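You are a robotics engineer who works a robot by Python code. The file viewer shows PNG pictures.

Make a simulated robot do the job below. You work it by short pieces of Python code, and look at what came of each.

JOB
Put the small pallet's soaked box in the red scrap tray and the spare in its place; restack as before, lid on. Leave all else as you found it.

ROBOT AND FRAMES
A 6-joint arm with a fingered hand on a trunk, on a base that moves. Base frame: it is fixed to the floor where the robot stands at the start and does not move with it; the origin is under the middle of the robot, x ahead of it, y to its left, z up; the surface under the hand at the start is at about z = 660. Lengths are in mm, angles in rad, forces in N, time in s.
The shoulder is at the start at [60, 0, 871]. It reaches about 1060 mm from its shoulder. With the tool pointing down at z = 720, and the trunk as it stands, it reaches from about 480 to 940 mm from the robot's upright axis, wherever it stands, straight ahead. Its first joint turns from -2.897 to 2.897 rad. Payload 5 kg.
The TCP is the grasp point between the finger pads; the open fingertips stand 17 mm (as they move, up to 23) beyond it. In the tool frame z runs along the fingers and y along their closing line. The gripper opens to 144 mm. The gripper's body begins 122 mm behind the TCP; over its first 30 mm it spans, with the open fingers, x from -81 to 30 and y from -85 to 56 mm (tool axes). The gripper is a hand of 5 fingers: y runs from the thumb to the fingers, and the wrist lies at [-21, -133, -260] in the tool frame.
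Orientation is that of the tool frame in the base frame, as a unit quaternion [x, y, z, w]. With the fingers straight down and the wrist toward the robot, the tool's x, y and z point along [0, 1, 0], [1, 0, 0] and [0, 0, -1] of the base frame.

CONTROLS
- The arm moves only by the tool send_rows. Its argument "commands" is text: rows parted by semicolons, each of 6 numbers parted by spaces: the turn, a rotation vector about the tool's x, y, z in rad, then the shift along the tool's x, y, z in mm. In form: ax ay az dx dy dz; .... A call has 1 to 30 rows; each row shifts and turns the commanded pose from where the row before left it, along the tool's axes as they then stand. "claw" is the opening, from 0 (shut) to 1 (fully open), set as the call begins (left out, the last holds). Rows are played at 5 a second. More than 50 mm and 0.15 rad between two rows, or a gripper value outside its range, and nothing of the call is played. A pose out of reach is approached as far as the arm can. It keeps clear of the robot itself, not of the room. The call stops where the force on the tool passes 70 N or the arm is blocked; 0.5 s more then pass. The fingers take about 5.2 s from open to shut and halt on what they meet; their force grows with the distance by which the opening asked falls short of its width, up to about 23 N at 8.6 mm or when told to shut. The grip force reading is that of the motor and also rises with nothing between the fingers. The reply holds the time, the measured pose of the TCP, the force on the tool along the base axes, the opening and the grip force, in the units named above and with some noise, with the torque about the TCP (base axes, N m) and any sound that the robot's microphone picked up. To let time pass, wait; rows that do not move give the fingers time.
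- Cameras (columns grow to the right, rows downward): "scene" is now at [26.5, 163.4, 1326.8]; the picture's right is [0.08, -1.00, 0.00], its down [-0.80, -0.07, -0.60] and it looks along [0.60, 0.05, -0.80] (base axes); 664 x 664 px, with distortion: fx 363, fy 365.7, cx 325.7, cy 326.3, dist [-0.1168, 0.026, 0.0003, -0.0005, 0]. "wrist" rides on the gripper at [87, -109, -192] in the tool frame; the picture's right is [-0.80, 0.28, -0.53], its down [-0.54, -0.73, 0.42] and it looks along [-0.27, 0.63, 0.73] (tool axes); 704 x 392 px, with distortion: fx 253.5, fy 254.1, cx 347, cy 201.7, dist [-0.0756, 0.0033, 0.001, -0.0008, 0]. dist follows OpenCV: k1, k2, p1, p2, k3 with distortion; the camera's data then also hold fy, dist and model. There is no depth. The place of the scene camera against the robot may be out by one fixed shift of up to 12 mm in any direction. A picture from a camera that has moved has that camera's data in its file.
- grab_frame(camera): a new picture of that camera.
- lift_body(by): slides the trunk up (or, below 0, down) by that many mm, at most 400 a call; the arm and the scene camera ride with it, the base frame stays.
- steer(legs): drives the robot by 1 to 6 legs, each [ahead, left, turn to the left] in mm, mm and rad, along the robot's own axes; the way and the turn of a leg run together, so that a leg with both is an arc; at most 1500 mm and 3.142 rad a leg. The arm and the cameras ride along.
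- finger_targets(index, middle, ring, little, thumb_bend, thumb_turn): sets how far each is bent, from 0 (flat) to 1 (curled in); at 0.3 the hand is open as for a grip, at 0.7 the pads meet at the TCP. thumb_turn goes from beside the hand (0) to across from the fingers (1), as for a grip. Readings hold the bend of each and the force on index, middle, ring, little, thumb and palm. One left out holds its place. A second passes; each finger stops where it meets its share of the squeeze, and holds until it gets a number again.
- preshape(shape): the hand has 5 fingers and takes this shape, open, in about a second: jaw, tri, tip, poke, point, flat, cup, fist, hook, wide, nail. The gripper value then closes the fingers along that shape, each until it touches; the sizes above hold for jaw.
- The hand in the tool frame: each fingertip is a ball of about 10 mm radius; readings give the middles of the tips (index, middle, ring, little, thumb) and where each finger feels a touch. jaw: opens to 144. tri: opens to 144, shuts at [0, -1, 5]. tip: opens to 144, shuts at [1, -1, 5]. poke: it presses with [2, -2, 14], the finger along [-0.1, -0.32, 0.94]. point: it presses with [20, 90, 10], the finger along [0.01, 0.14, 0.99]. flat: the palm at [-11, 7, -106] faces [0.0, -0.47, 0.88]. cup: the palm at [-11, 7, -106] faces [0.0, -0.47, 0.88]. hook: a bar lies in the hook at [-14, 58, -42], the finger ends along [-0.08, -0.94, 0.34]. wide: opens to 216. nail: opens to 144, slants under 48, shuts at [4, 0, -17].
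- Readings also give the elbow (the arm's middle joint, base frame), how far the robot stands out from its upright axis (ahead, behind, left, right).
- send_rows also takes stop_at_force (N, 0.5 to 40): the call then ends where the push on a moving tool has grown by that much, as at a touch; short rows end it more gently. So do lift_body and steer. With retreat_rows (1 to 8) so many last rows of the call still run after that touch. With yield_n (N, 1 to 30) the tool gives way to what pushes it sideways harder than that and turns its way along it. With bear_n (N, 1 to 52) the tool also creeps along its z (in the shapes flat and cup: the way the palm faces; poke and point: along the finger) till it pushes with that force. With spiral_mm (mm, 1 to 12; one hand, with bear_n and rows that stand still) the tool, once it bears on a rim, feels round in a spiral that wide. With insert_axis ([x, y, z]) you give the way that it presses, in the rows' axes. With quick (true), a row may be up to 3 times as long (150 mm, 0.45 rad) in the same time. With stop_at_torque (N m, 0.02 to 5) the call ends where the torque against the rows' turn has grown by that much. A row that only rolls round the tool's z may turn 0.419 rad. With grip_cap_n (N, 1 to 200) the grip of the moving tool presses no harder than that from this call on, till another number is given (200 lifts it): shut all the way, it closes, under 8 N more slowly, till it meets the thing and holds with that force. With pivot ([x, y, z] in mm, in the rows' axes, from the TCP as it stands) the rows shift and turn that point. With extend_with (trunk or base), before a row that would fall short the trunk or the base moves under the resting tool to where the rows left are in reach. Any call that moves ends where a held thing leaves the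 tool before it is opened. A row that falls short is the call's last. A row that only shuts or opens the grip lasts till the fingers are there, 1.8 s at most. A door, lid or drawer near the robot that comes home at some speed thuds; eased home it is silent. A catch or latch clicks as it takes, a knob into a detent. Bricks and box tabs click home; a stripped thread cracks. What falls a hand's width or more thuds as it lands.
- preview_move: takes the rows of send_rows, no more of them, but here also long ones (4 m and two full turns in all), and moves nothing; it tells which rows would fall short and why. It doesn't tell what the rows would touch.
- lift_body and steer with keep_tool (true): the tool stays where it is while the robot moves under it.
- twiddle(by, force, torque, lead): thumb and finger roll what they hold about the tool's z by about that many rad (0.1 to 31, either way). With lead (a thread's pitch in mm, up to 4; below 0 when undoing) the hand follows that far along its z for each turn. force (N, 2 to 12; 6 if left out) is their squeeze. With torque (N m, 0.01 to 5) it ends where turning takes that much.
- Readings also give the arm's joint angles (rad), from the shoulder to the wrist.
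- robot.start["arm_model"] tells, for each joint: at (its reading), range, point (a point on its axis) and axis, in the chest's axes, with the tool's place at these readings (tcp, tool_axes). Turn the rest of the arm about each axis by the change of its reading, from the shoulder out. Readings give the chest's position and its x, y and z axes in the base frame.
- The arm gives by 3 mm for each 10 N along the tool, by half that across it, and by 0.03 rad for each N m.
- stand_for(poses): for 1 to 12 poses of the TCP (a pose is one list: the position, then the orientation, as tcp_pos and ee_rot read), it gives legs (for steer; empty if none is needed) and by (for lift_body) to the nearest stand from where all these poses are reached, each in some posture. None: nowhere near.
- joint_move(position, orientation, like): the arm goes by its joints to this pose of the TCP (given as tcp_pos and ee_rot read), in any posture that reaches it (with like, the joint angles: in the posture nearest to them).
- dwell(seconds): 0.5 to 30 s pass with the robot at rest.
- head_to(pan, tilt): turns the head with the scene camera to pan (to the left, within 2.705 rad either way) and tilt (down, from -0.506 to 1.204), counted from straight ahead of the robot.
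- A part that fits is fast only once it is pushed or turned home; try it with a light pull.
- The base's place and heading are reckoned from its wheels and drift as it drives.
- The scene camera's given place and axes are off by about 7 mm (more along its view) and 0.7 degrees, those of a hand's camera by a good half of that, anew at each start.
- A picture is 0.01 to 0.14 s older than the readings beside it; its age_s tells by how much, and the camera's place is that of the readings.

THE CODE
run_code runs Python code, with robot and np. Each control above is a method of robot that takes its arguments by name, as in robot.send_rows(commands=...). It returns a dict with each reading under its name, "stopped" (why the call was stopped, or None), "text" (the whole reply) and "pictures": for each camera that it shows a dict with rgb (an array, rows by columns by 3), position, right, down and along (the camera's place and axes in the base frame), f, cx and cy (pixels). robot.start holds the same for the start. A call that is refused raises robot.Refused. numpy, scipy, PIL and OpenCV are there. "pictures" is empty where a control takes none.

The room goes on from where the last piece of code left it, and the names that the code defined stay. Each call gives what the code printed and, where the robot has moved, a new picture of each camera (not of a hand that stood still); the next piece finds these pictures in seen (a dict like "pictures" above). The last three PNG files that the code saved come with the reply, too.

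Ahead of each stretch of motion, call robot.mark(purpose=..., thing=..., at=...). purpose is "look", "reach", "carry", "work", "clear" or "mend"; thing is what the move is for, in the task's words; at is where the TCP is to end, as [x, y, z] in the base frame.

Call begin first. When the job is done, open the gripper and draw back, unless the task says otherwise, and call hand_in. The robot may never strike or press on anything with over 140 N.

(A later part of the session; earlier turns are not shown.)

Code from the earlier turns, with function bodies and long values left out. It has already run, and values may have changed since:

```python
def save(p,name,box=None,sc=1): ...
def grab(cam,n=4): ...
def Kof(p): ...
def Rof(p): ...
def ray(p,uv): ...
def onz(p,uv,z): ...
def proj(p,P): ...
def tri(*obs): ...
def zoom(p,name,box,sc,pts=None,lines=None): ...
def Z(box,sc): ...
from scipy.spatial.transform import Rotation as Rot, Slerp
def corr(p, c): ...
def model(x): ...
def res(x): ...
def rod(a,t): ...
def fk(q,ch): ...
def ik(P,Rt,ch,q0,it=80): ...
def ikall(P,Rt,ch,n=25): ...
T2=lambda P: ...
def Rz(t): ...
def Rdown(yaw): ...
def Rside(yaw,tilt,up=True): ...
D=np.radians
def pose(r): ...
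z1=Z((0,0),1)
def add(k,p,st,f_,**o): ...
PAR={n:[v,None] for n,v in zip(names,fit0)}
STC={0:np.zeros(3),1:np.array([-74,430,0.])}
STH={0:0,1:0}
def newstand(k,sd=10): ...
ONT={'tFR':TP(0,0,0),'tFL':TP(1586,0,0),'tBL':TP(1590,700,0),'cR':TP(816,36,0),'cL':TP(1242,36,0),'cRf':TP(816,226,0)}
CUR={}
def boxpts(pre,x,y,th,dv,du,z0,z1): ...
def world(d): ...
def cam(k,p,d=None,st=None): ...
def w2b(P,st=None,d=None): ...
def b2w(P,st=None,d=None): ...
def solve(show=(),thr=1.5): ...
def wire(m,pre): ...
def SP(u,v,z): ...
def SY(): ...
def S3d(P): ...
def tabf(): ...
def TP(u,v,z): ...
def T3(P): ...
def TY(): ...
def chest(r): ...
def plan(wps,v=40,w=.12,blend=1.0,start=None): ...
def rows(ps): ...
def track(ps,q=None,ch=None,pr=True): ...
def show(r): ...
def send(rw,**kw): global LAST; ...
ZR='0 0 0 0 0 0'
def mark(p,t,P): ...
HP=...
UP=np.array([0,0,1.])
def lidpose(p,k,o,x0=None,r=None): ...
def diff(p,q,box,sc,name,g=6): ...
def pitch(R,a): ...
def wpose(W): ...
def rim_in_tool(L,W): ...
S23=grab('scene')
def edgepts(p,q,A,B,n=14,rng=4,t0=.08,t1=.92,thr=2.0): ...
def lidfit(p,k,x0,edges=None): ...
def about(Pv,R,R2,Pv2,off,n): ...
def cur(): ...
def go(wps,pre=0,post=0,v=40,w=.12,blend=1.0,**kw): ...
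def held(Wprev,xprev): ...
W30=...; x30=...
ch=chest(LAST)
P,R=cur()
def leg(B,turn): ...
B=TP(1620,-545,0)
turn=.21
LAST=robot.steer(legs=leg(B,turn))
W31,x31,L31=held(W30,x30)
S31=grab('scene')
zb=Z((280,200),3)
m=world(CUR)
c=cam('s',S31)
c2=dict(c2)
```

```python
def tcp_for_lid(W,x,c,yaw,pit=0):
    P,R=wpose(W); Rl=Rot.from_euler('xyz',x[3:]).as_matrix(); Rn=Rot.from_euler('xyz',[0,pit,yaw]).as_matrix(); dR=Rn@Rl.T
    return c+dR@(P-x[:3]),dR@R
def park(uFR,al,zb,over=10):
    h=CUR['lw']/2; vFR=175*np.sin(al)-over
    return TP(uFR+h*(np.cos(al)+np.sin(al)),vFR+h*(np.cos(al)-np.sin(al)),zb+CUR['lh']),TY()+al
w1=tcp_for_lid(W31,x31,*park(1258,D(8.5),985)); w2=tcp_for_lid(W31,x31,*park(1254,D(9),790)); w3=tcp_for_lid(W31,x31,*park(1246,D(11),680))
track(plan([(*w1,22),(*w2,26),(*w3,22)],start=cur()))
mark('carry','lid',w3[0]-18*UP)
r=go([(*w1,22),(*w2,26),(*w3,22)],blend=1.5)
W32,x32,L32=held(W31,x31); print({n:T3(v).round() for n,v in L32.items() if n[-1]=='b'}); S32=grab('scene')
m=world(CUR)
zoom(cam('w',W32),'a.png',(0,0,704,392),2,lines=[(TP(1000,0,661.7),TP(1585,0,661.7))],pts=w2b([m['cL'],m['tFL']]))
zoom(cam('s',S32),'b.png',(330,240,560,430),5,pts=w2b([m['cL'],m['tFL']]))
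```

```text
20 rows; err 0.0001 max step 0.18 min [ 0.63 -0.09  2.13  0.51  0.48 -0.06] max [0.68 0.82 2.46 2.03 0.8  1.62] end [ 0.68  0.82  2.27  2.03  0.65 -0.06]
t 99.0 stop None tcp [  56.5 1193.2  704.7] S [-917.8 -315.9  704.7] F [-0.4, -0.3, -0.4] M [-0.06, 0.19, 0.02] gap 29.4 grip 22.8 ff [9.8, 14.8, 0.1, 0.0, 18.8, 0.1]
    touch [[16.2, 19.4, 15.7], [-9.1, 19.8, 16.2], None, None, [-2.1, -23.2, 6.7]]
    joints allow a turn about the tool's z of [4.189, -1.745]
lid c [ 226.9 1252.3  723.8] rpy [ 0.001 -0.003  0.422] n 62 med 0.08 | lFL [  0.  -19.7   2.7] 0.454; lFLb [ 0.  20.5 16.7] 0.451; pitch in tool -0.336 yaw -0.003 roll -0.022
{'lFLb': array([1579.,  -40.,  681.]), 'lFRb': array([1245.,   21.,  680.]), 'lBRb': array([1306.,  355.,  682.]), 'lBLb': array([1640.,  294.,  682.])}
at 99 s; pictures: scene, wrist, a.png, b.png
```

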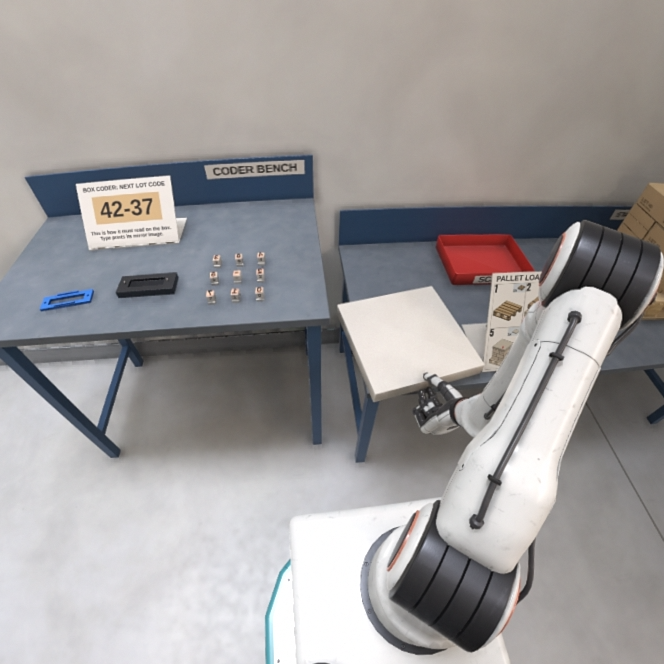

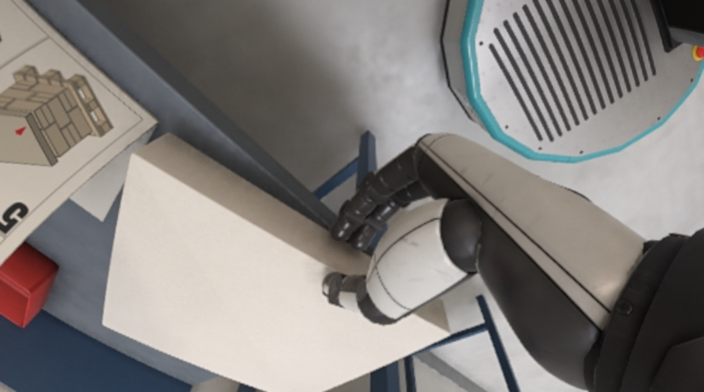

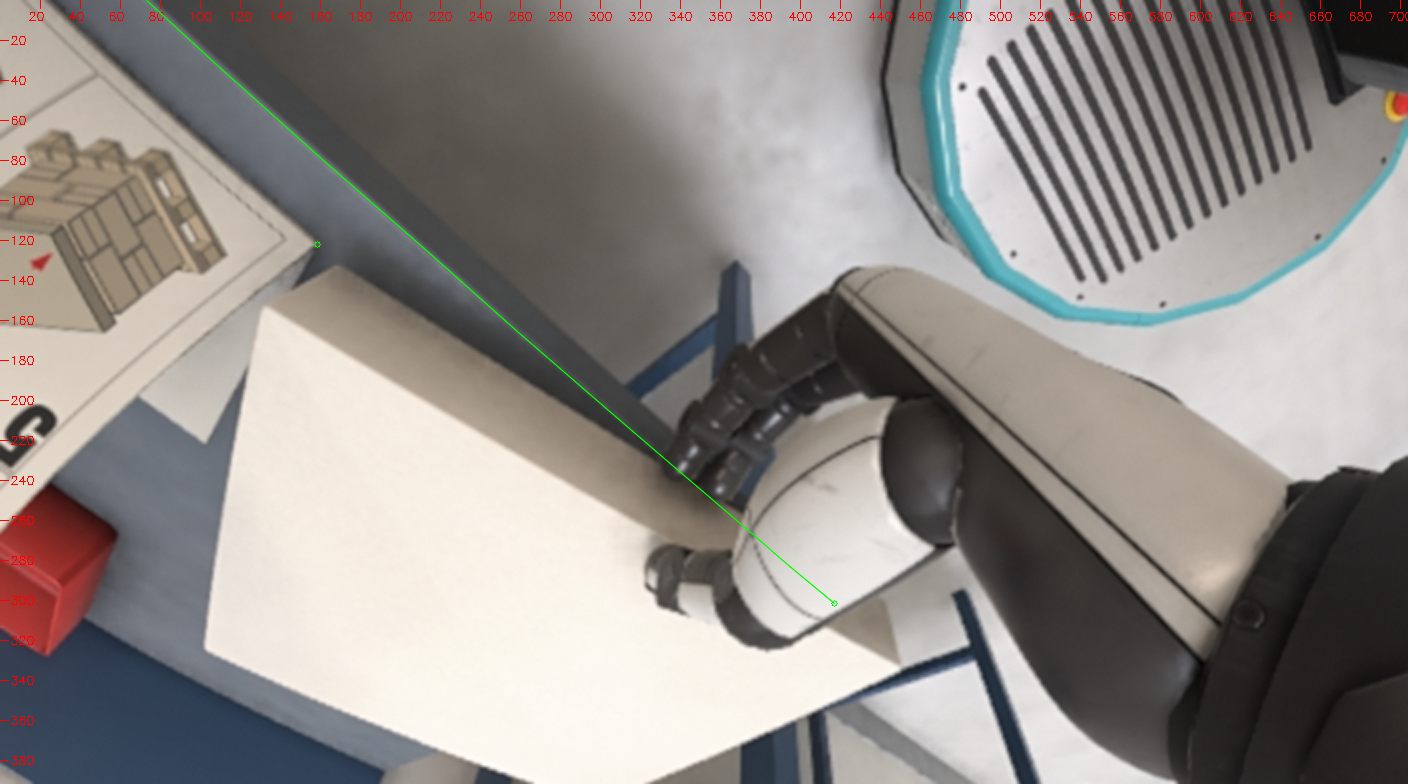

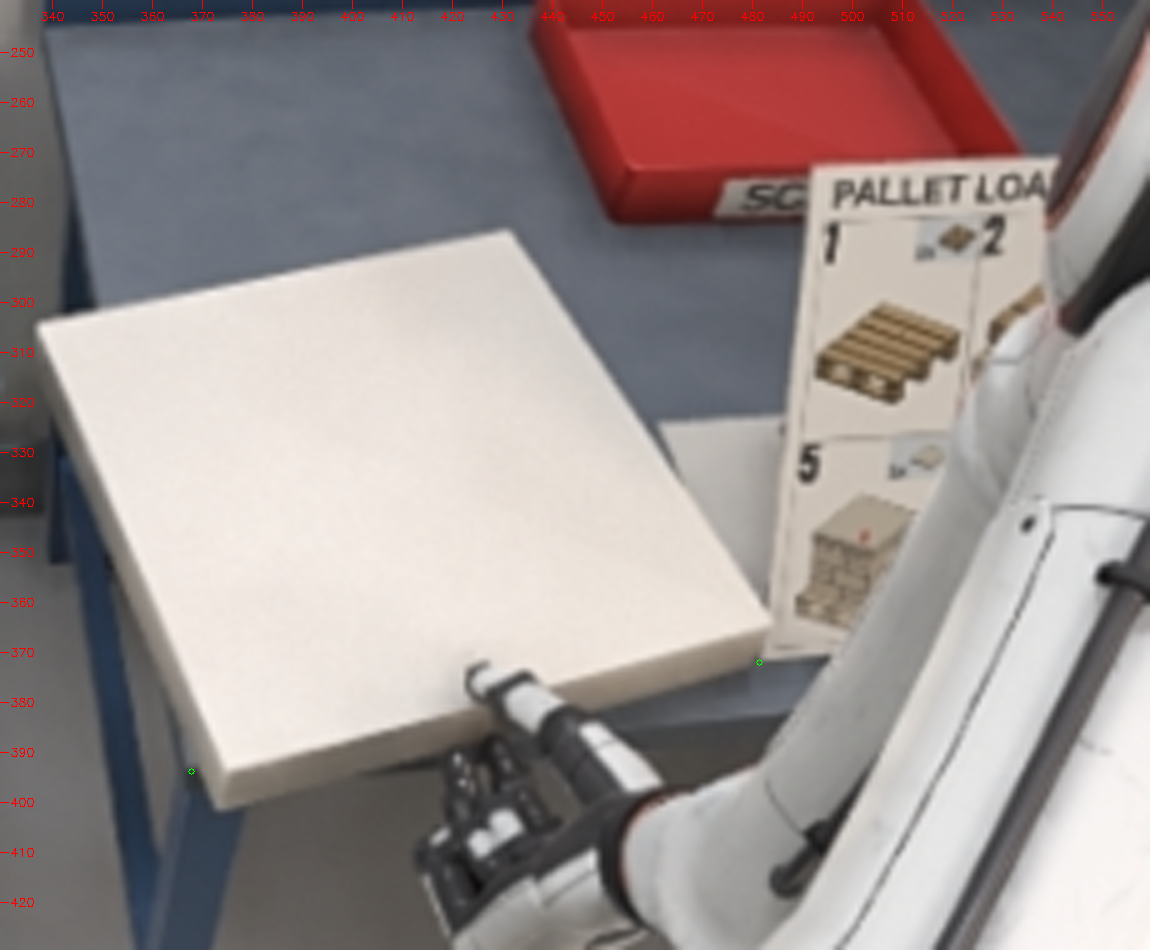

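```python
P,R=cur(); tu=tabf()[1]; tv=tabf()[2]
mark('carry','lid',P-19*UP)
r=go([(P-12*UP-2*tu,R,4),(P-20.5*UP-2*tu,R,1.7)],blend=.5,stop_at_force=2)
W33,x33,L33=held(W32,x32); print({n:T3(v).round(1) for n,v in L33.items() if n[-1]=='b'})
```

```text
t 101.2 stop None tcp [  56.4 1194.5  684.8] S [-919.1 -315.8  684.8] F [0.0, 0.4, -0.9] M [-0.12, 0.13, 0.05] gap 28.8 grip 23.4 ff [9.9, 15.7, 0.1, 0.1, 19.2, 0.0]
    touch [[17.3, 19.1, 15.9], [-9.3, 20.0, 15.1], None, None, [-0.2, -23.5, 6.3]]
    joints allow a turn about the tool's z of [4.189, -1.745]
lid c [ 224.7 1251.7  702.8] rpy [-0.003  0.006  0.417] n 64 med 0.23 | lFL [  0.  -20.6   0.4] 0.459; lFLb [ 0.  19.7 14.1] 0.455; pitch in tool -0.328 yaw 0.003 roll -0.023
{'lFLb': array([1579.5,  -41.8,  660.9]), 'lFRb': array([1245.2,   17.7,  661.9]), 'lBRb': array([1304.7,  352. ,  659.7]), 'lBLb': array([1639. ,  292.5,  658.7])}
at 101 s; pictures: scene, wrist
```

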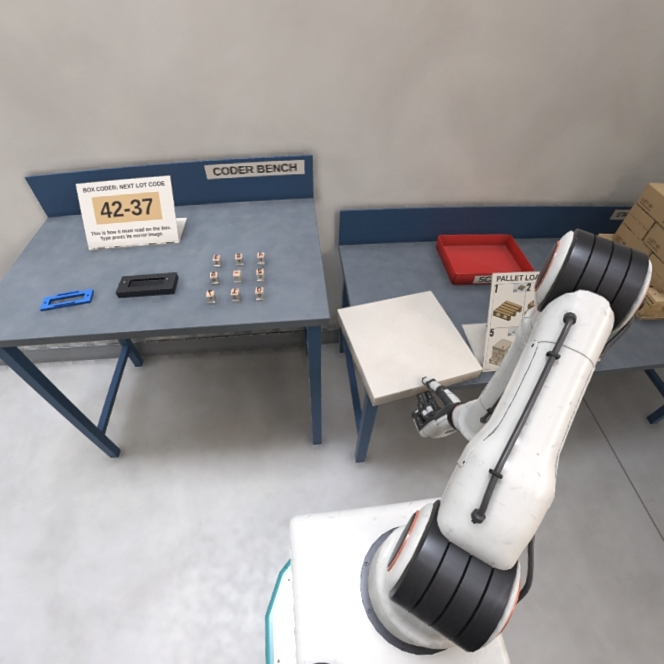

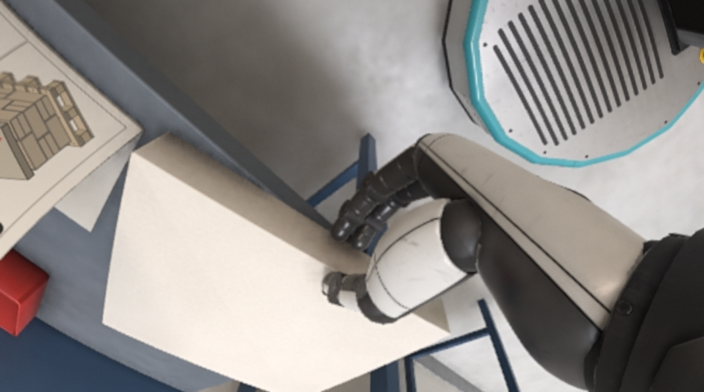

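```python
P,R=cur(); mark('clear','lid',P)
r=send(['0 0 0 0 0.8 0.3']+[ZR]*6,claw=.42)
W34=grab('wrist');S34=grab('scene');rB=LAST
x34,L34=lidfit(W34,'w',x33); rim_in_tool(L34,W34); print({n:T3(v).round(1) for n,v in L34.items() if n[-1]=='b'})
```

```text
t 103.8 stop None tcp [  55.6 1193.9  683.2] S [-918.6 -316.7  683.2] F [0.1, 0.0, -1.2] M [0.01, -0.01, -0.02] gap 61.9 grip 0.1 ff [0.1, 0.0, 0.0, 0.0, 0.1, 0.0]
    mean force [-0.36, -0.2, -0.27]
    joints allow a turn about the tool's z of [4.189, -1.745]
lid c [ 224.4 1252.7  702.2] rpy [-0.002  0.005  0.419] n 64 med 0.2 | lFL [  0.  -21.5   0.7] 0.456; lFLb [ 0.  18.8 14.5] 0.453; pitch in tool -0.33 yaw 0.001 roll -0.023
{'lFLb': array([1580.2,  -42.1,  660.2]), 'lFRb': array([1246. ,   18. ,  660.9]), 'lBRb': array([1306.1,  352.2,  659.1]), 'lBLb': array([1640.3,  292.1,  658.4])}
at 104 s; pictures: scene, wrist
```

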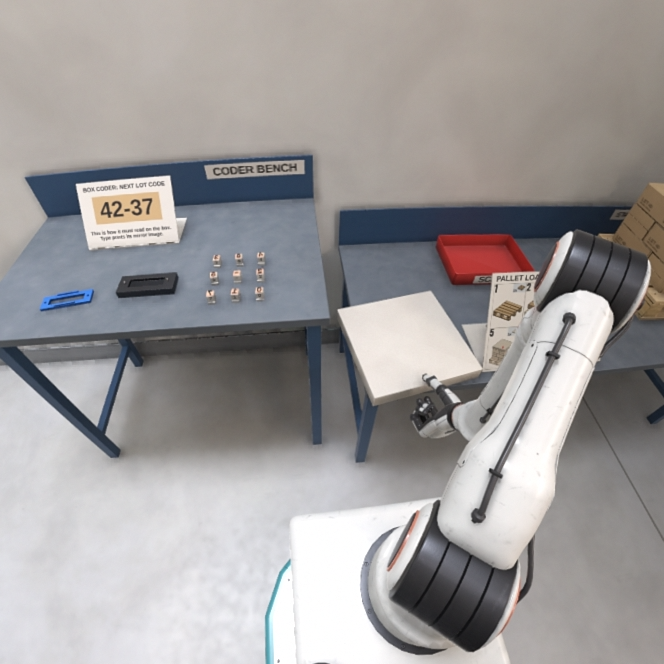

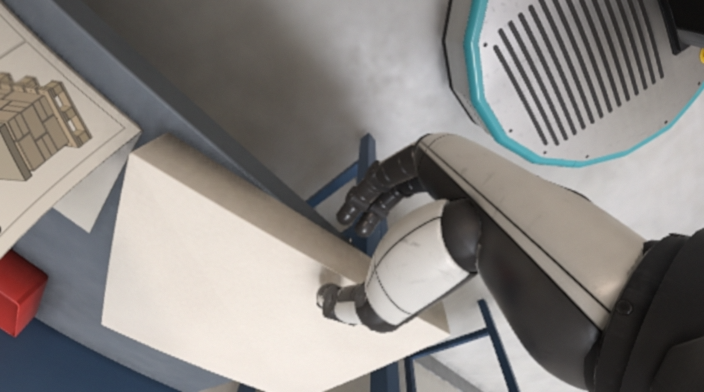

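```python
def jway(q0,q1,n=8,ch=None):
    ch=chest(LAST) if ch is None else ch
    return [fk(q0+(q1-q0)*t,ch)[:2] for t in np.linspace(0,1,n+1)[1:]]
P,R=cur(); ch=chest(LAST); chB=ch.copy(); PB,RB=P,R
hz=np.array([R[0,2],R[1,2],0]); hz/=np.linalg.norm(hz)
P1=P-55*hz+25*UP; q1,_=ik(P1,R,ch,LAST['joint angles'])
P2=np.r_[ch[:2],0]+Rz(ch[3])@[570,-255,1120]; R2=Rdown(ch[3]+.156)
q2,e=ik(P2,R2,ch,[.6,.1,0,2,.3,.8,-1.2]); print(q1,q2,e)
Pm=P-75*hz+150*UP; Rm=Slerp([0,1],Rot.from_matrix([R,R2]))(.25).as_matrix()
wps=[(P1,R,20),(Pm,Rm),(P2,R2)]
ps=plan(wps,start=(P,R),w=.135); Q=track(ps)
for p_,r_ in ps[::2]:
    X=T3(p_+HP[[0,1,4,5,7,8,9]]@r_.T); i=X[:,1].argmax(); print(X[i].round(),X[:,0].min().round(),end='; ')
print(robot.preview_move(commands='; '.join(rows(ps)[:30]))['text'])
```

```text
[ 0.815  0.793  0.     2.368  1.967  0.697 -0.17 ] [ 0.66   0.113  0.     1.742  0.309  1.055 -1.383] 4.462415402388382e-06
29 rows; err 2.2387 max step 0.28 min [ 0.44 -0.02  1.79  0.21  0.57 -0.15] max [0.81 0.88 2.56 2.07 0.99 3.  ] end [0.44 0.01 1.79 0.21 0.99 3.  ]
[1431.    8.  760.] 1312.0; [1427.   -9.  768.] 1309.0; [1420.  -40.  786.] 1303.0; [1403.  -51.  822.] 1305.0; [1384.  -60.  860.] 1315.0; [1367.  -71.  894.] 1330.0; [1350.  -71.  919.] 1346.0; [1474.  -54.  852.] 1336.0; [1469.  -26.  894.] 1326.0; [1461.    1.  936.] 1321.0; [1447.   26.  976.] 1321.0; [1431.   50. 1014.] 1325.0; [1411.   72. 1050.] 1333.0; [1390.   89. 1083.] 1343.0; [1398.  106. 1161.] 1314.0; would fall short: row 18, 19, 20, 21, 22, 23, 24, 25, 26, 27, 28 (row 18: joint 6 at its end (1 is at the shoulder); short by 16.0 mm and 0.122 rad; another posture of the arm reaches the last pose; with extend_with the robot looks for a place from which the rows are in reach)
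fingertips at the last pose, as now bent (base frame): [[142.0, 1174.0, 1116.0], [152.0, 1152.0, 1116.0], [115.0, 1111.0, 1199.0], [119.0, 1095.0, 1208.0], [72.0, 1131.0, 1116.0]]
at 104 s; pictures: scene, wrist
```

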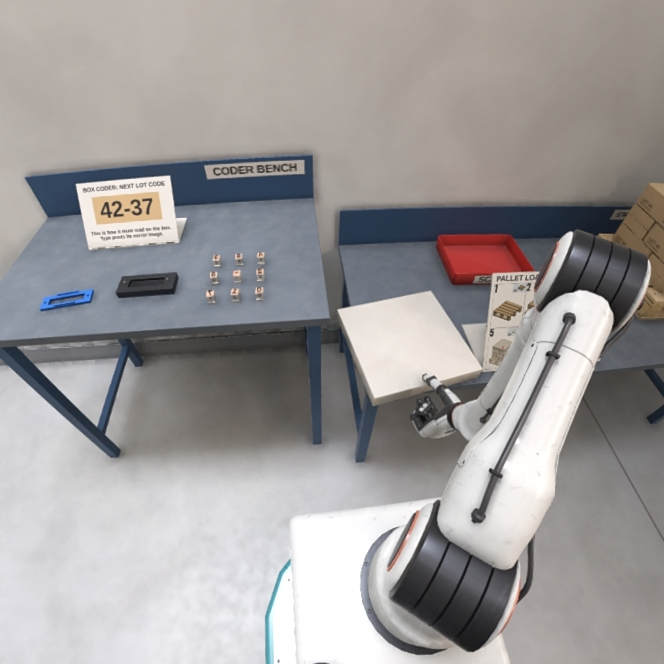

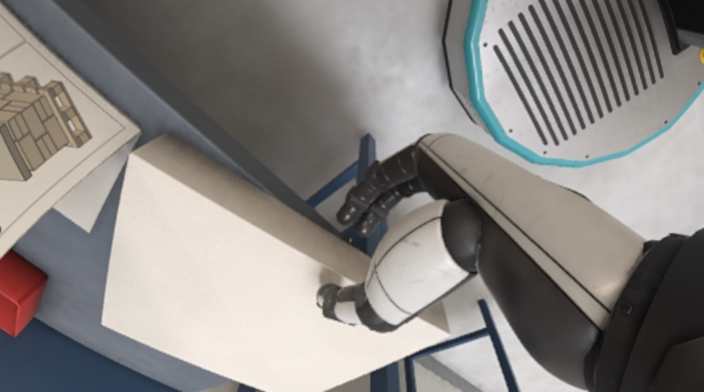

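```python
wps=[(P1,R,20)]+jway(q1,q2)
ps=plan(wps,start=(P,R),w=.138); Q=track(ps)
for p_,r_ in ps[::2]:
    X=T3(p_+HP[[0,1,4,5,7,8,9]]@r_.T); i=X[:,1].argmax(); print(X[i].round(),X[0].round(),X[:,0].min().round())
print(robot.preview_move(commands='; '.join(rows(ps)[:30]))['text'])
```

```text
29 rows; err 0.0 max step 0.07 min [ 0.66  0.11  1.74  0.31  0.67 -1.38] max [ 0.81  0.88  2.35  2.07  1.06 -0.11] end [ 0.66  0.11  1.74  0.31  1.06 -1.38]
[1431.    8.  760.] [1416.  -43.  604.] 1312.0
[1427.   -9.  768.] [1413.  -60.  612.] 1309.0
[1423.  -37.  787.] [1406.  -86.  630.] 1302.0
[1436.  -21.  823.] [1394.  -51.  666.] 1298.0
[1453.   -1.  861.] [1387.   -4.  709.] 1299.0
[1385.   35.  755.] [1385.   35.  755.] 1308.0
[1387.   67.  801.] [1387.   67.  801.] 1323.0
[1392.   91.  846.] [1392.   91.  846.] 1329.0
[1399.  108.  889.] [1399.  108.  889.] 1331.0
[1405.  119.  930.] [1405.  119.  930.] 1318.0
[1411.  124.  968.] [1411.  124.  968.] 1310.0
[1382.  128. 1045.] [1413.  124. 1005.] 1306.0
[1389.  126. 1087.] [1411.  119. 1042.] 1304.0
[1393.  119. 1128.] [1404.  111. 1079.] 1305.0
[1394.  110. 1160.] [1394.  101. 1110.] 1309.0
every row is in reach
fingertips at the last pose, as now bent (base frame): [[142.0, 1174.0, 1115.0], [152.0, 1152.0, 1115.0], [115.0, 1111.0, 1199.0], [119.0, 1096.0, 1208.0], [72.0, 1131.0, 1116.0]]
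at 104 s; pictures: scene, wrist
```

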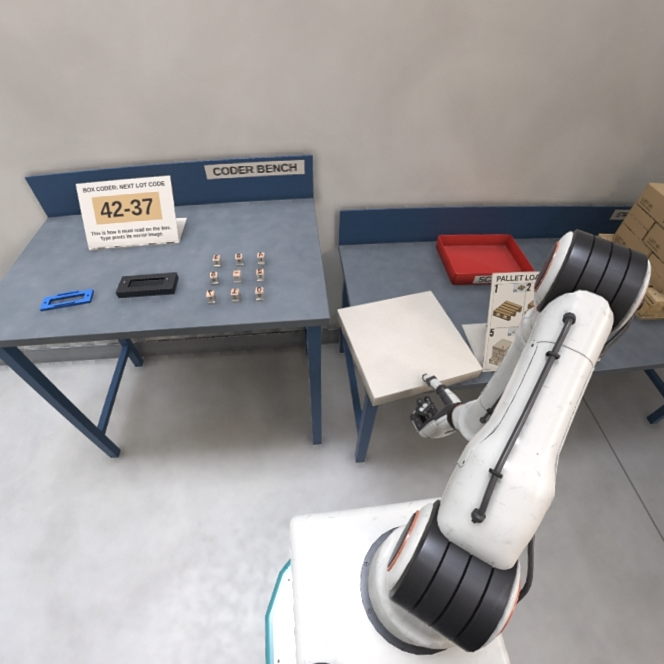

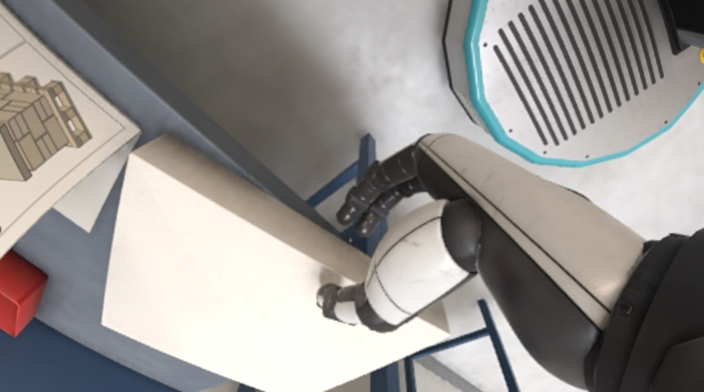

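```python
P1=P-40*hz+20*UP; P1b=P-55*hz+115*UP; q1,_=ik(P1b,R,ch,LAST['joint angles'])
wps=[(P1,R,22),(P1b,R,45)]+jway(q1,q2)
ps=plan(wps,start=(P,R),w=.145); Q=track(ps); RET=ps
cl=min(min(max(-25-x[1],x[2]-705) for x in T3(p_+HP[[0,1,5,7,8]]@r_.T)) for p_,r_ in ps[2:]); print('clearance',cl)
assert cl>20
mark('clear','lid',P2)
r=send(ps,claw=1.0)
assert not r['stopped']
A=TP(690,-335,0); turn=-chest(LAST)[3]+CUR['ot2']
mark('reach','top front-left box',A+[570,-255,1120])
LAST=robot.steer(legs=leg(A,turn)); show(LAST); print(T3(chest(LAST)[:3]),chest(LAST))
S35=grab('scene',6);W35=grab('wrist',6)
zoom(S35,'a.png',(275,185,565,420),5);zoom(W35,'b.png',(0,0,480,392),3)
```

```text
29 rows; err 0.0001 max step 0.14 min [ 0.66  0.11  1.74  0.31  0.61 -1.38] max [0.81 0.88 2.46 2.07 1.06 0.14] end [ 0.66  0.11  1.74  0.31  1.06 -1.38]
clearance 36.00062372363066
t 110.2 stop None tcp [ 110.3 1146.8 1119.9] S [-863.1 -270.6 1119.9] F [-0.2, 0.9, 0.1] M [-0.01, 0.07, 0.0] gap 136.1 grip 0.1 ff [0.0, 0.0, 0.1, 0.1, 0.0, 0.0]
    joints allow a turn about the tool's z of [2.967, -1.396]
t 115.5 stop None tcp [ 506.5  177.  1120.8] S [ 159.3  -42.  1120.8] F [0.2, 0.0, -0.6] M [-0.03, -0.04, 0.0] gap 136.1 grip 0.0 ff [0.0, 0.1, 0.0, 0.0, 0.0, 0.0]
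[ 698.765 -332.944 1111.3  ] [ -72.2   413.2  1111.3     0.04]
at 120 s; pictures: scene, wrist, a.png, b.png
```

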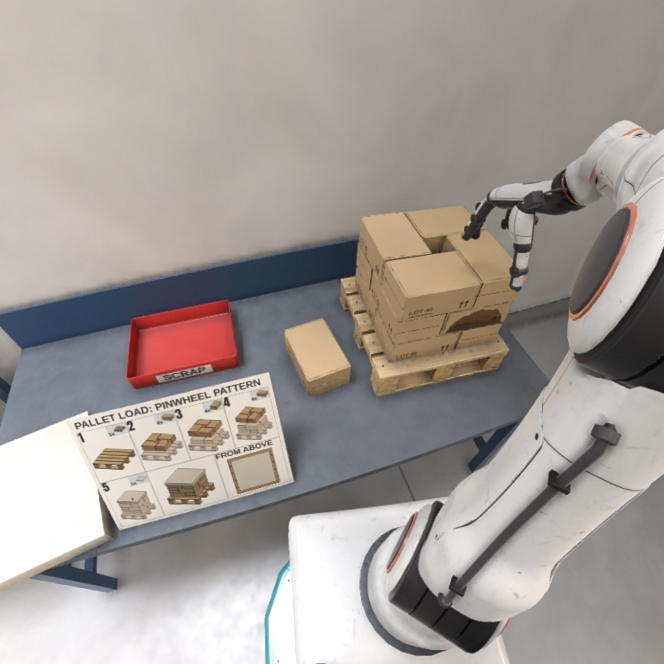

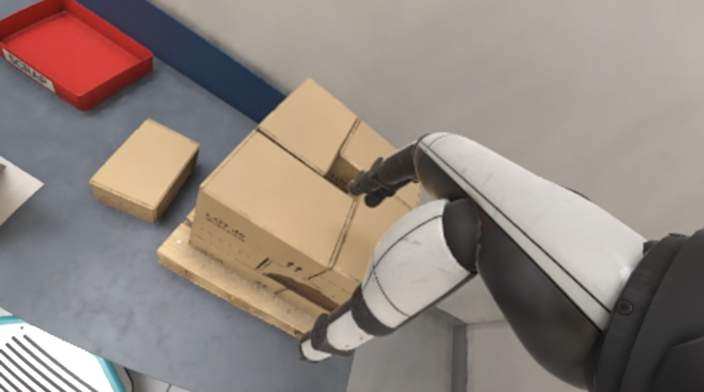

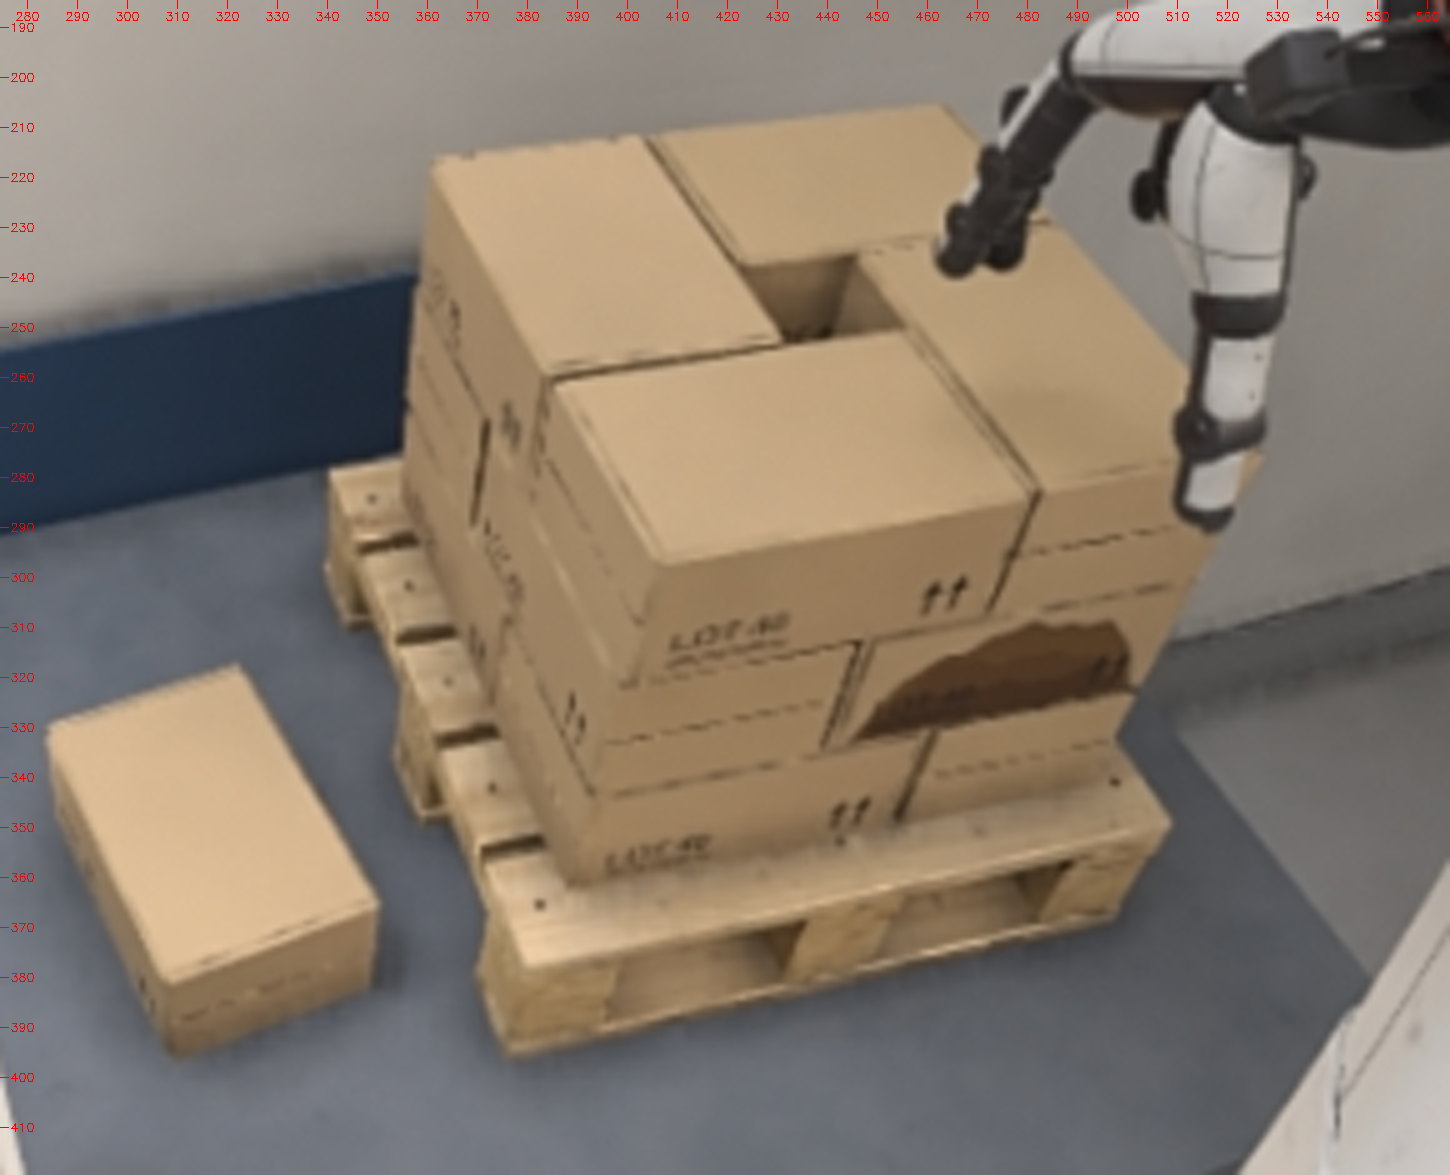

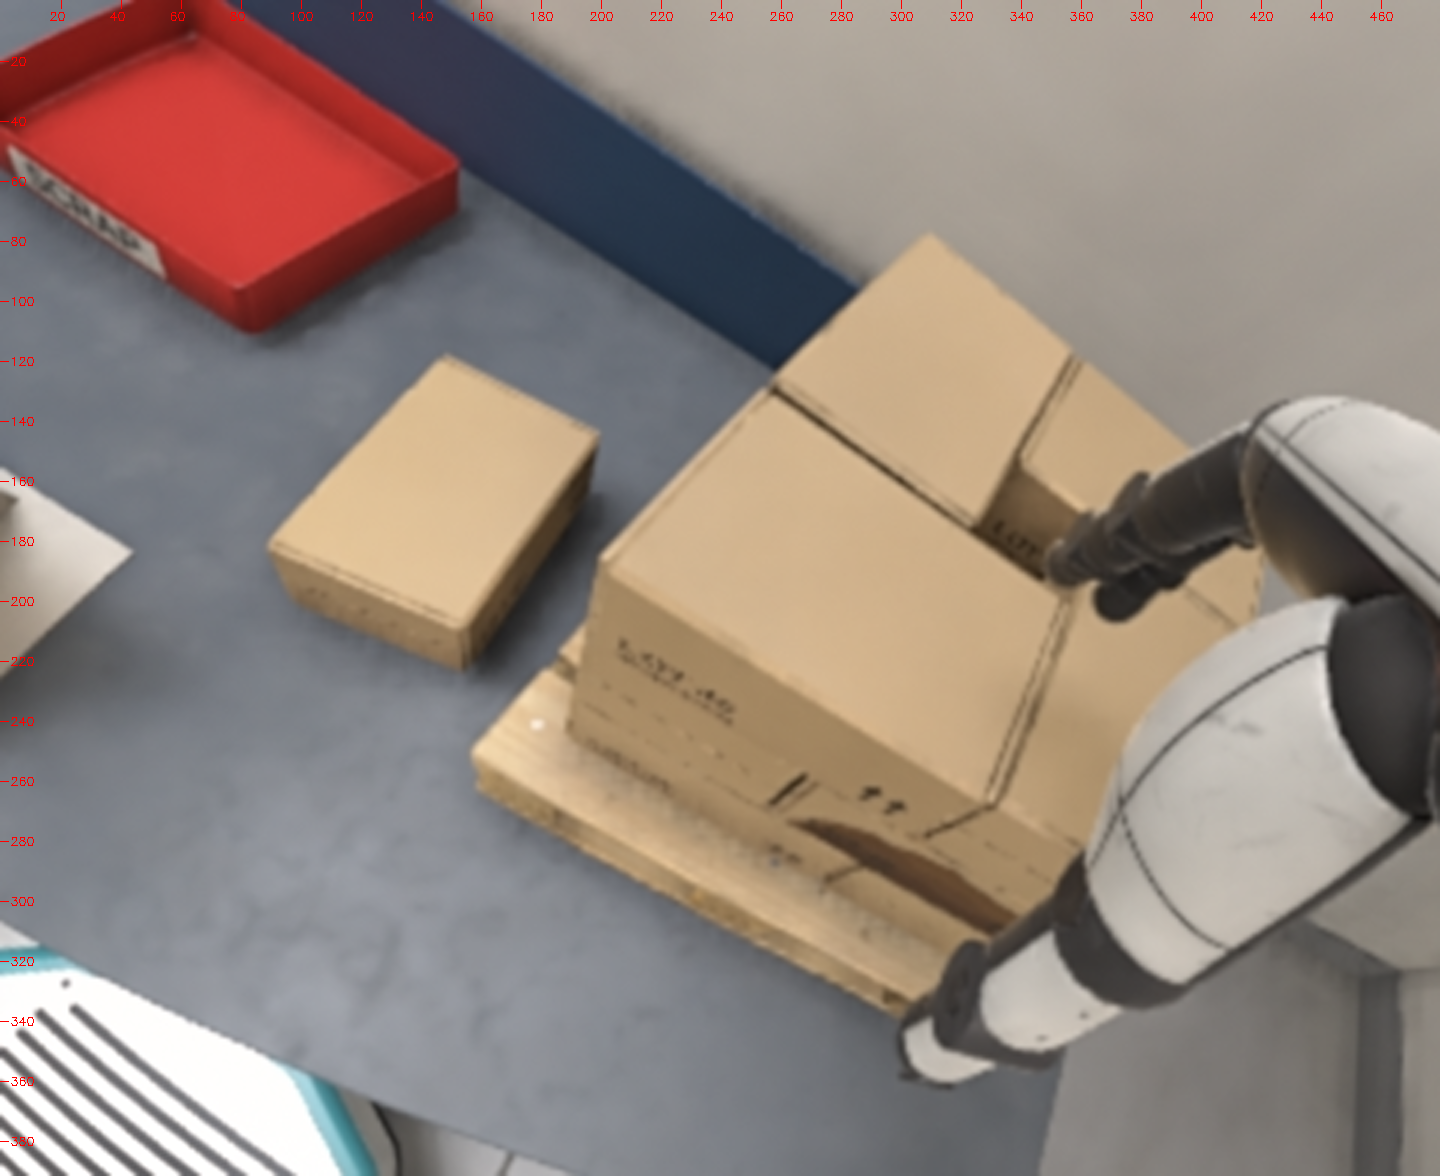

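```python
print(LAST['fingertips'],LAST['bend'])
STC[3]=np.r_[chest(LAST)[:2],0]; STH[3]=chest(LAST)[3]; newstand(3,20); ST=3
za=Z((275,185),5); z3=Z((0,0),3)
add('s',S35,3,za,nL=(540,904),nM=(840,841),nR=(1115,782),pFL=(526,967),pFLb=(509,1057),pFR=(1172,821),bFL=(168,982),bFR=(381,903),bBR=(238,662),bBL=(45,729),bFLb=(175,1060),bFRb=(371,984),s0L=(567,886),g0=(897,820),g1=(935,731),h2=(860,641))
add('s',S35,3,z1,cR=(293.5,481),cRt=(268.5,372.5),cLt=(68,419),cL=(119,529))
add('w',W35,3,z3,nL=(537,724),pFL=(470,753),pFLb=(477,793),bFL=(267,544),bFR=(468,627),bBR=(600,433),bBL=(446,353),bFRb=(467,671),cRf=(133,552),s0L=(568,735))
solve(show=['ox3','oy3','ot3','tz','x','y','th','L','Wd','H'])
cs,cw=cam('s',S35),cam('w',W35); ZT=1014
for n,us,uw in [('FL.fl',(660,566),(599,562)),('FL.fr',(1034,493),(990,806)),('FL.br',(905,332),(1068,597)),('FL.bl',(549,381),(769,393)),('BL.fl',(543,373),(775,381)),('BL.fr',(783,342),(977,526)),('BL.bl',(432,160),(930,232)),('BL.br',(641,135),(1075,351)),('BR.fl',(737,266),(1016,461))]:
    X,e=tri((cs,za(*us)),(cw,z3(*uw))); print(n,S3d(X).round(1),e,S3d(onz(cs,za(*us),ZT))[:2].round(1),S3d(onz(cw,z3(*uw),ZT))[:2].round(1))
for n,us in [('FR.bl',(857,256)),('FR.br',(1050,221)),('FR.fr',(1265,455)),('FR.fl',(1042,493)),('BR.br',(946,102))]: print(n,S3d(onz(cs,za(*us),ZT))[:2].round(1))
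print(S3d(cur()[0]))
```

```text
[[12.0, 80.9, 5.3], [-12.3, 81.9, 5.6], [-34.9, -9.9, -78.5], [-50.7, -12.2, -88.2], [-0.1, -83.1, 3.4]] [0.3, 0.3, 0.95, 0.96, 0.34, 0.97]
0 s rms 0.59 {'s2R': [1.2, -1.8]}
1 s rms 0.58 {}
2 w rms 0.94 {'g0': [0.7, 2.9], 'g1': [-1.1, -1.7]}
3 s rms 0.72 {'pFLb': [-0.0, 1.6], 's0L': [1.7, 1.5], 'bFLb': [1.6, 1.5]}
4 s rms 0.43 {}
5 w rms 0.46 {}
6 w rms 0.37 {}
7 w rms 0.56 {'lFL': [-1.8, 0.3]}
8 s rms 0.42 {}
9 s rms 0.54 {}
10 s rms 0.29 {}
11 w rms 0.33 {}
12 s rms 0.58 {}
13 w rms 0.67 {'bFR': [-2.3, 0.1]}
 hand w [-2.   0.2] hand w [-0.8 -0.3] hand w [ 0.1 -0.7] hand w [-0.   1.6] hand s [-0.3  1. ] hand s [-0.5 -0.5] hand w [ 1.3 -1.3] hand w [ 2.  -0.5] hand w [ 2.1 -1.4] hand s [1.3 1. ]
ox3 6.908±0.81; oy3 0.3198±1.3; ot3 0.01328±0.0018; tz 660.9±1.2; x 506±1; y 334.5±0.92; th 0.1558±0.0021; L 191.8±0.56; Wd 124.2±0.47; H 84.68±0.29
FL.fl [   1.8   -7.2 1012.1] [0.8, 0.8] [  0.8 -10. ] [ 1.8 -7.4]
FL.fr [ 190.5   -5.2 1014.5] [0.9, 0.9] [190.5  -3.9] [191.2  -5.6]
FL.br [ 188.9  123.3 1012.1] [1.8, 1.8] [187.  118.6] [188. 124.]
FL.bl [  -0.   125.1 1006.6] [2.2, 2.2] [ -3.7 119.9] [  2.6 115.8]
BL.fl [  -1.3  131.7 1007.9] [1.1, 1.1] [ -4.5 126.3] [  0.6 124.6]
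BL.fr [ 125.7  130.7 1008.7] [0.5, 0.5] [121.5 123.9] [124.7 126.4]
BL.bl [  -0.2  318.6 1012. ] [0.4, 0.4] [ -1.  316.4] [  0.4 314.8]
BL.br [ 124.3  318.4 1012.3] [0.5, 0.5] [123.3 316.8] [123.9 314.8]
BR.fl [ 126.2  189.1 1012.4] [0.6, 0.6] [125.1 188.1] [125.9 186.3]
FR.bl [192.5 183.6]
FR.br [315.9 192.9]
FR.fr [319.6  -4. ]
FR.fl [194.3  -4.7]
BR.br [318.9 316.8]
[ 159.974  -34.363 1119.357]
at 122 s; pictures: none, as the robot has not moved
```

```python
SV=SP(0,1,0)-SP(0,0,0); SU=SP(1,0,0)-SP(0,0,0)
RD=Rdown(SY()+.008); Pg=SP(157,59,997)
mark('reach','top front-left box',Pg)
r=go([(SP(157,59,1060),RD,28),(SP(157,59,1036),RD,12)],blend=.8)
W36=grab('wrist',2);S36=grab('scene',2)
cw=cam('w',W36)
def rect(u0,u1,v0,v1,z): 
    c=[SP(u0,v0,z),SP(u1,v0,z),SP(u1,v1,z),SP(u0,v1,z)]; return [(c[i],c[(i+1)%4]) for i in range(4)]
LN=rect(1,191,-6,122,1012)+rect(-1,124,127,318,1012)+rect(193,320,-4,187,1012)
zoom(cw,'a.png',(100,0,500,392),3,lines=LN);zoom(cam('s',S36),'b.png',(335,165,585,410),5,lines=LN)
```

```text
t 124.3 stop None tcp [ 599.8  197.4 1035.5] S [ 157.5   60.2 1035.5] F [0.1, 0.1, 0.5] M [0.01, 0.0, -0.01] gap 136.1 grip 0.1 ff [0.1, 0.0, 0.0, 0.0, 0.0, 0.0]
    joints allow a turn about the tool's z of [0.349, -1.396]
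at 126 s; pictures: scene, wrist, a.png, b.png
```

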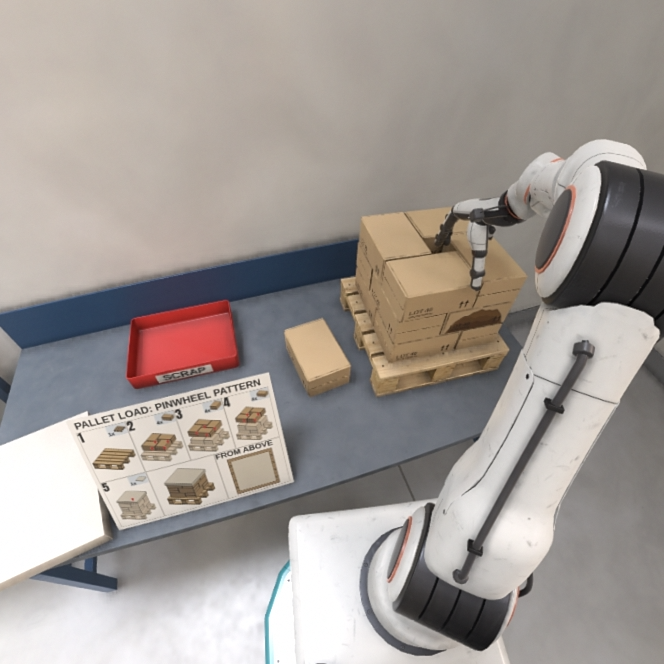

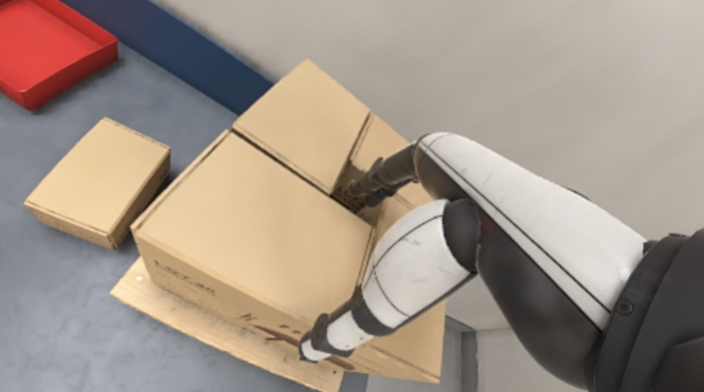

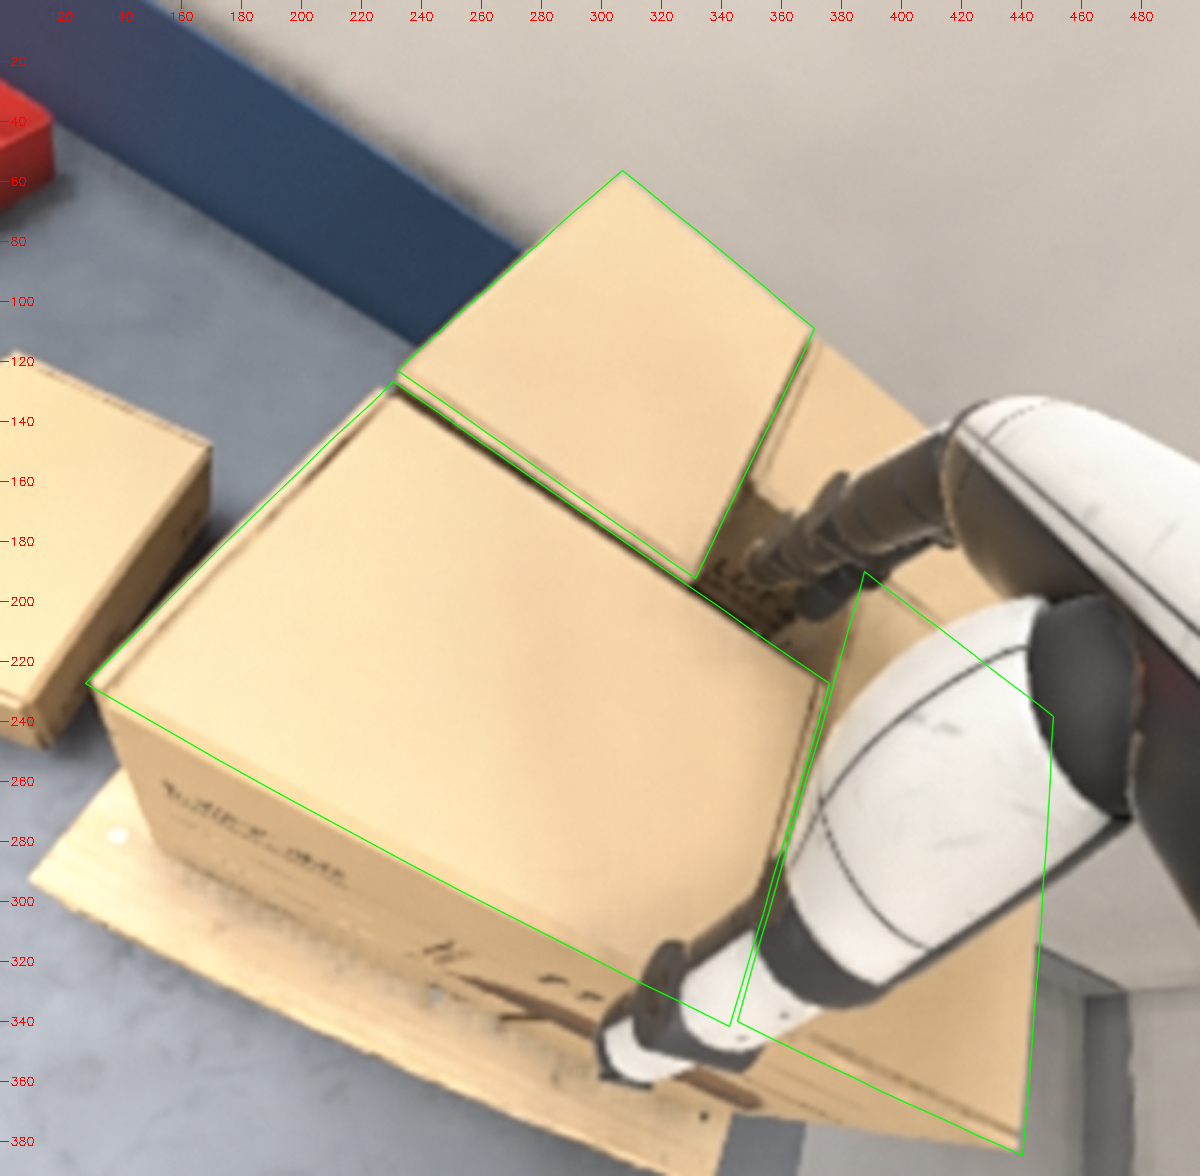

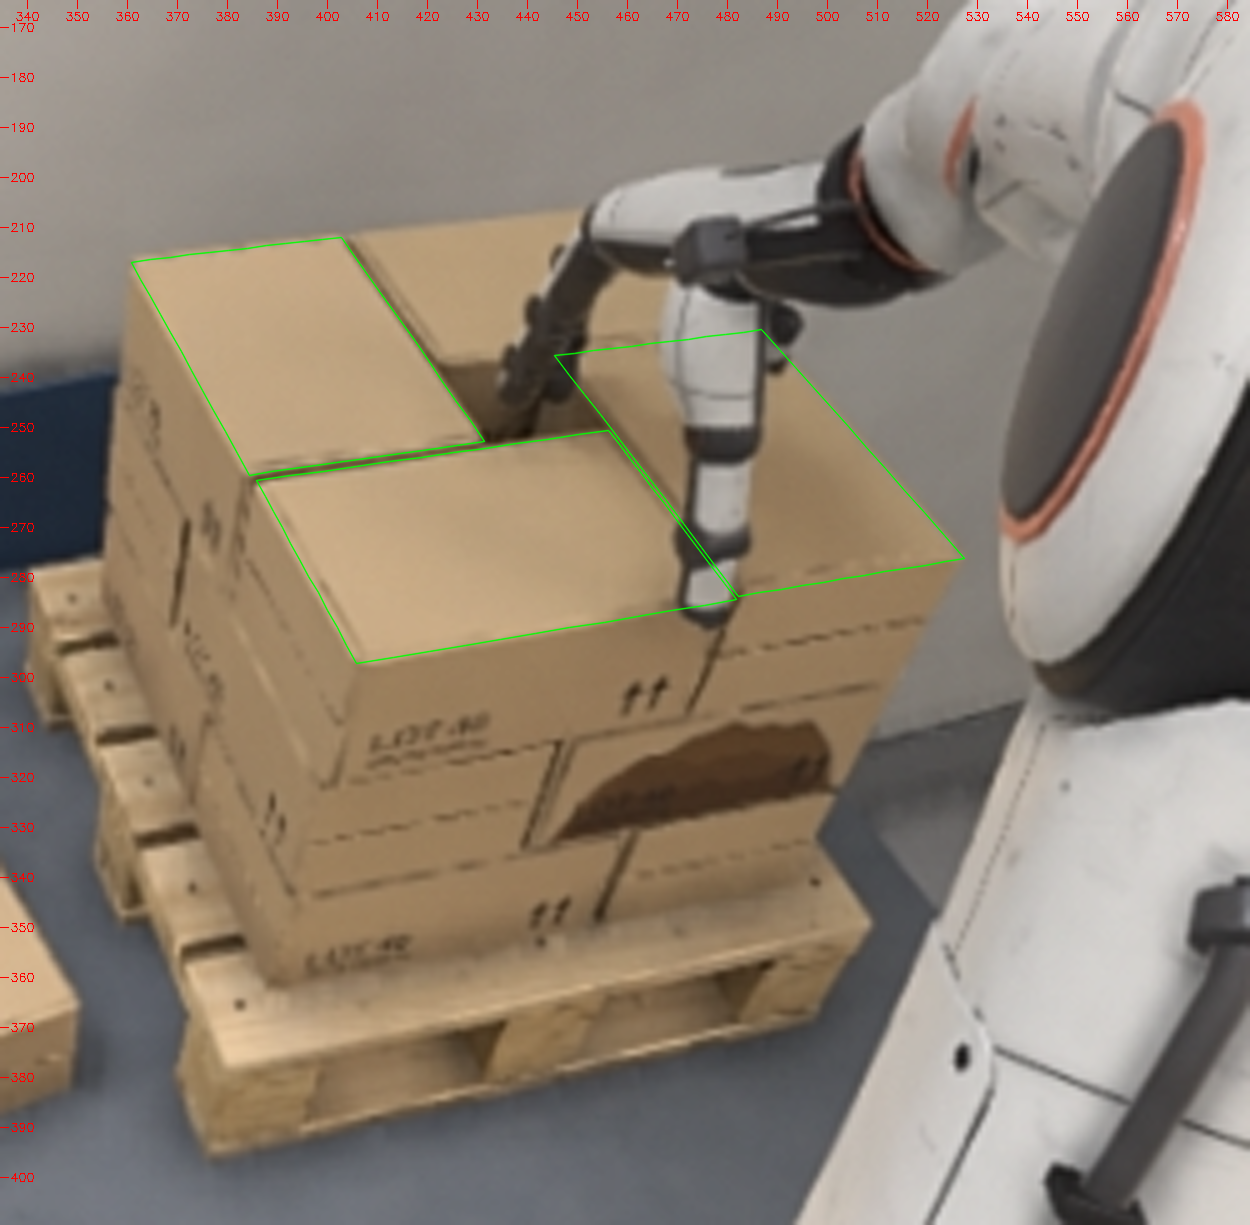

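```python
Pg=SP(155.5,58.5,995)
r=go([(Pg,RD,5)],blend=.5,stop_at_force=4)
if not r['stopped']:
    r=send([ZR]*9,claw=0); print(r['fingertips'])
    P,R=cur(); print([S3d(P+R@np.array(t)).round(1) for t in r.get('touch',[]) if t])
```

```text
t 130.8 stop None tcp [597.6 196.  999.5] S [158.5  57.8 999.5] F [0.4, -0.3, 0.6] M [-0.01, 0.02, -0.04] gap 136.0 grip 0.1 ff [1.0, 0.1, 0.0, 0.0, 0.1, 0.0]
    touch [[12.8, 64.9, -16.7], None, None, None, None]
    joints allow a turn about the tool's z of [0.349, -1.396]
t 133.8 stop None tcp [597.3 195.9 999.4] S [158.6  57.5 999.4] F [-0.6, -0.1, -0.4] M [0.01, -0.06, -0.06] gap 125.9 grip 22.9 ff [12.9, 11.0, 0.0, 0.0, 24.7, 0.1]
    mean force [0.09, 0.03, -0.08]
    touch [[12.8, 63.3, -16.0], [-12.6, 64.9, 4.8], None, None, [0.8, -63.2, -7.8]]
    joints allow a turn about the tool's z of [0.349, -1.396]
[[13.0, 75.2, 5.2], [-11.7, 72.2, 5.3], [-35.8, -6.1, -93.1], [-53.1, -8.0, -100.1], [-0.1, -70.7, 4.9]]
[array([ 145.2,  122.1, 1014.4]), array([170.6, 124. , 993.6]), array([ 157.9,   -4.2, 1005.4])]
at 134 s; pictures: scene, wrist
```

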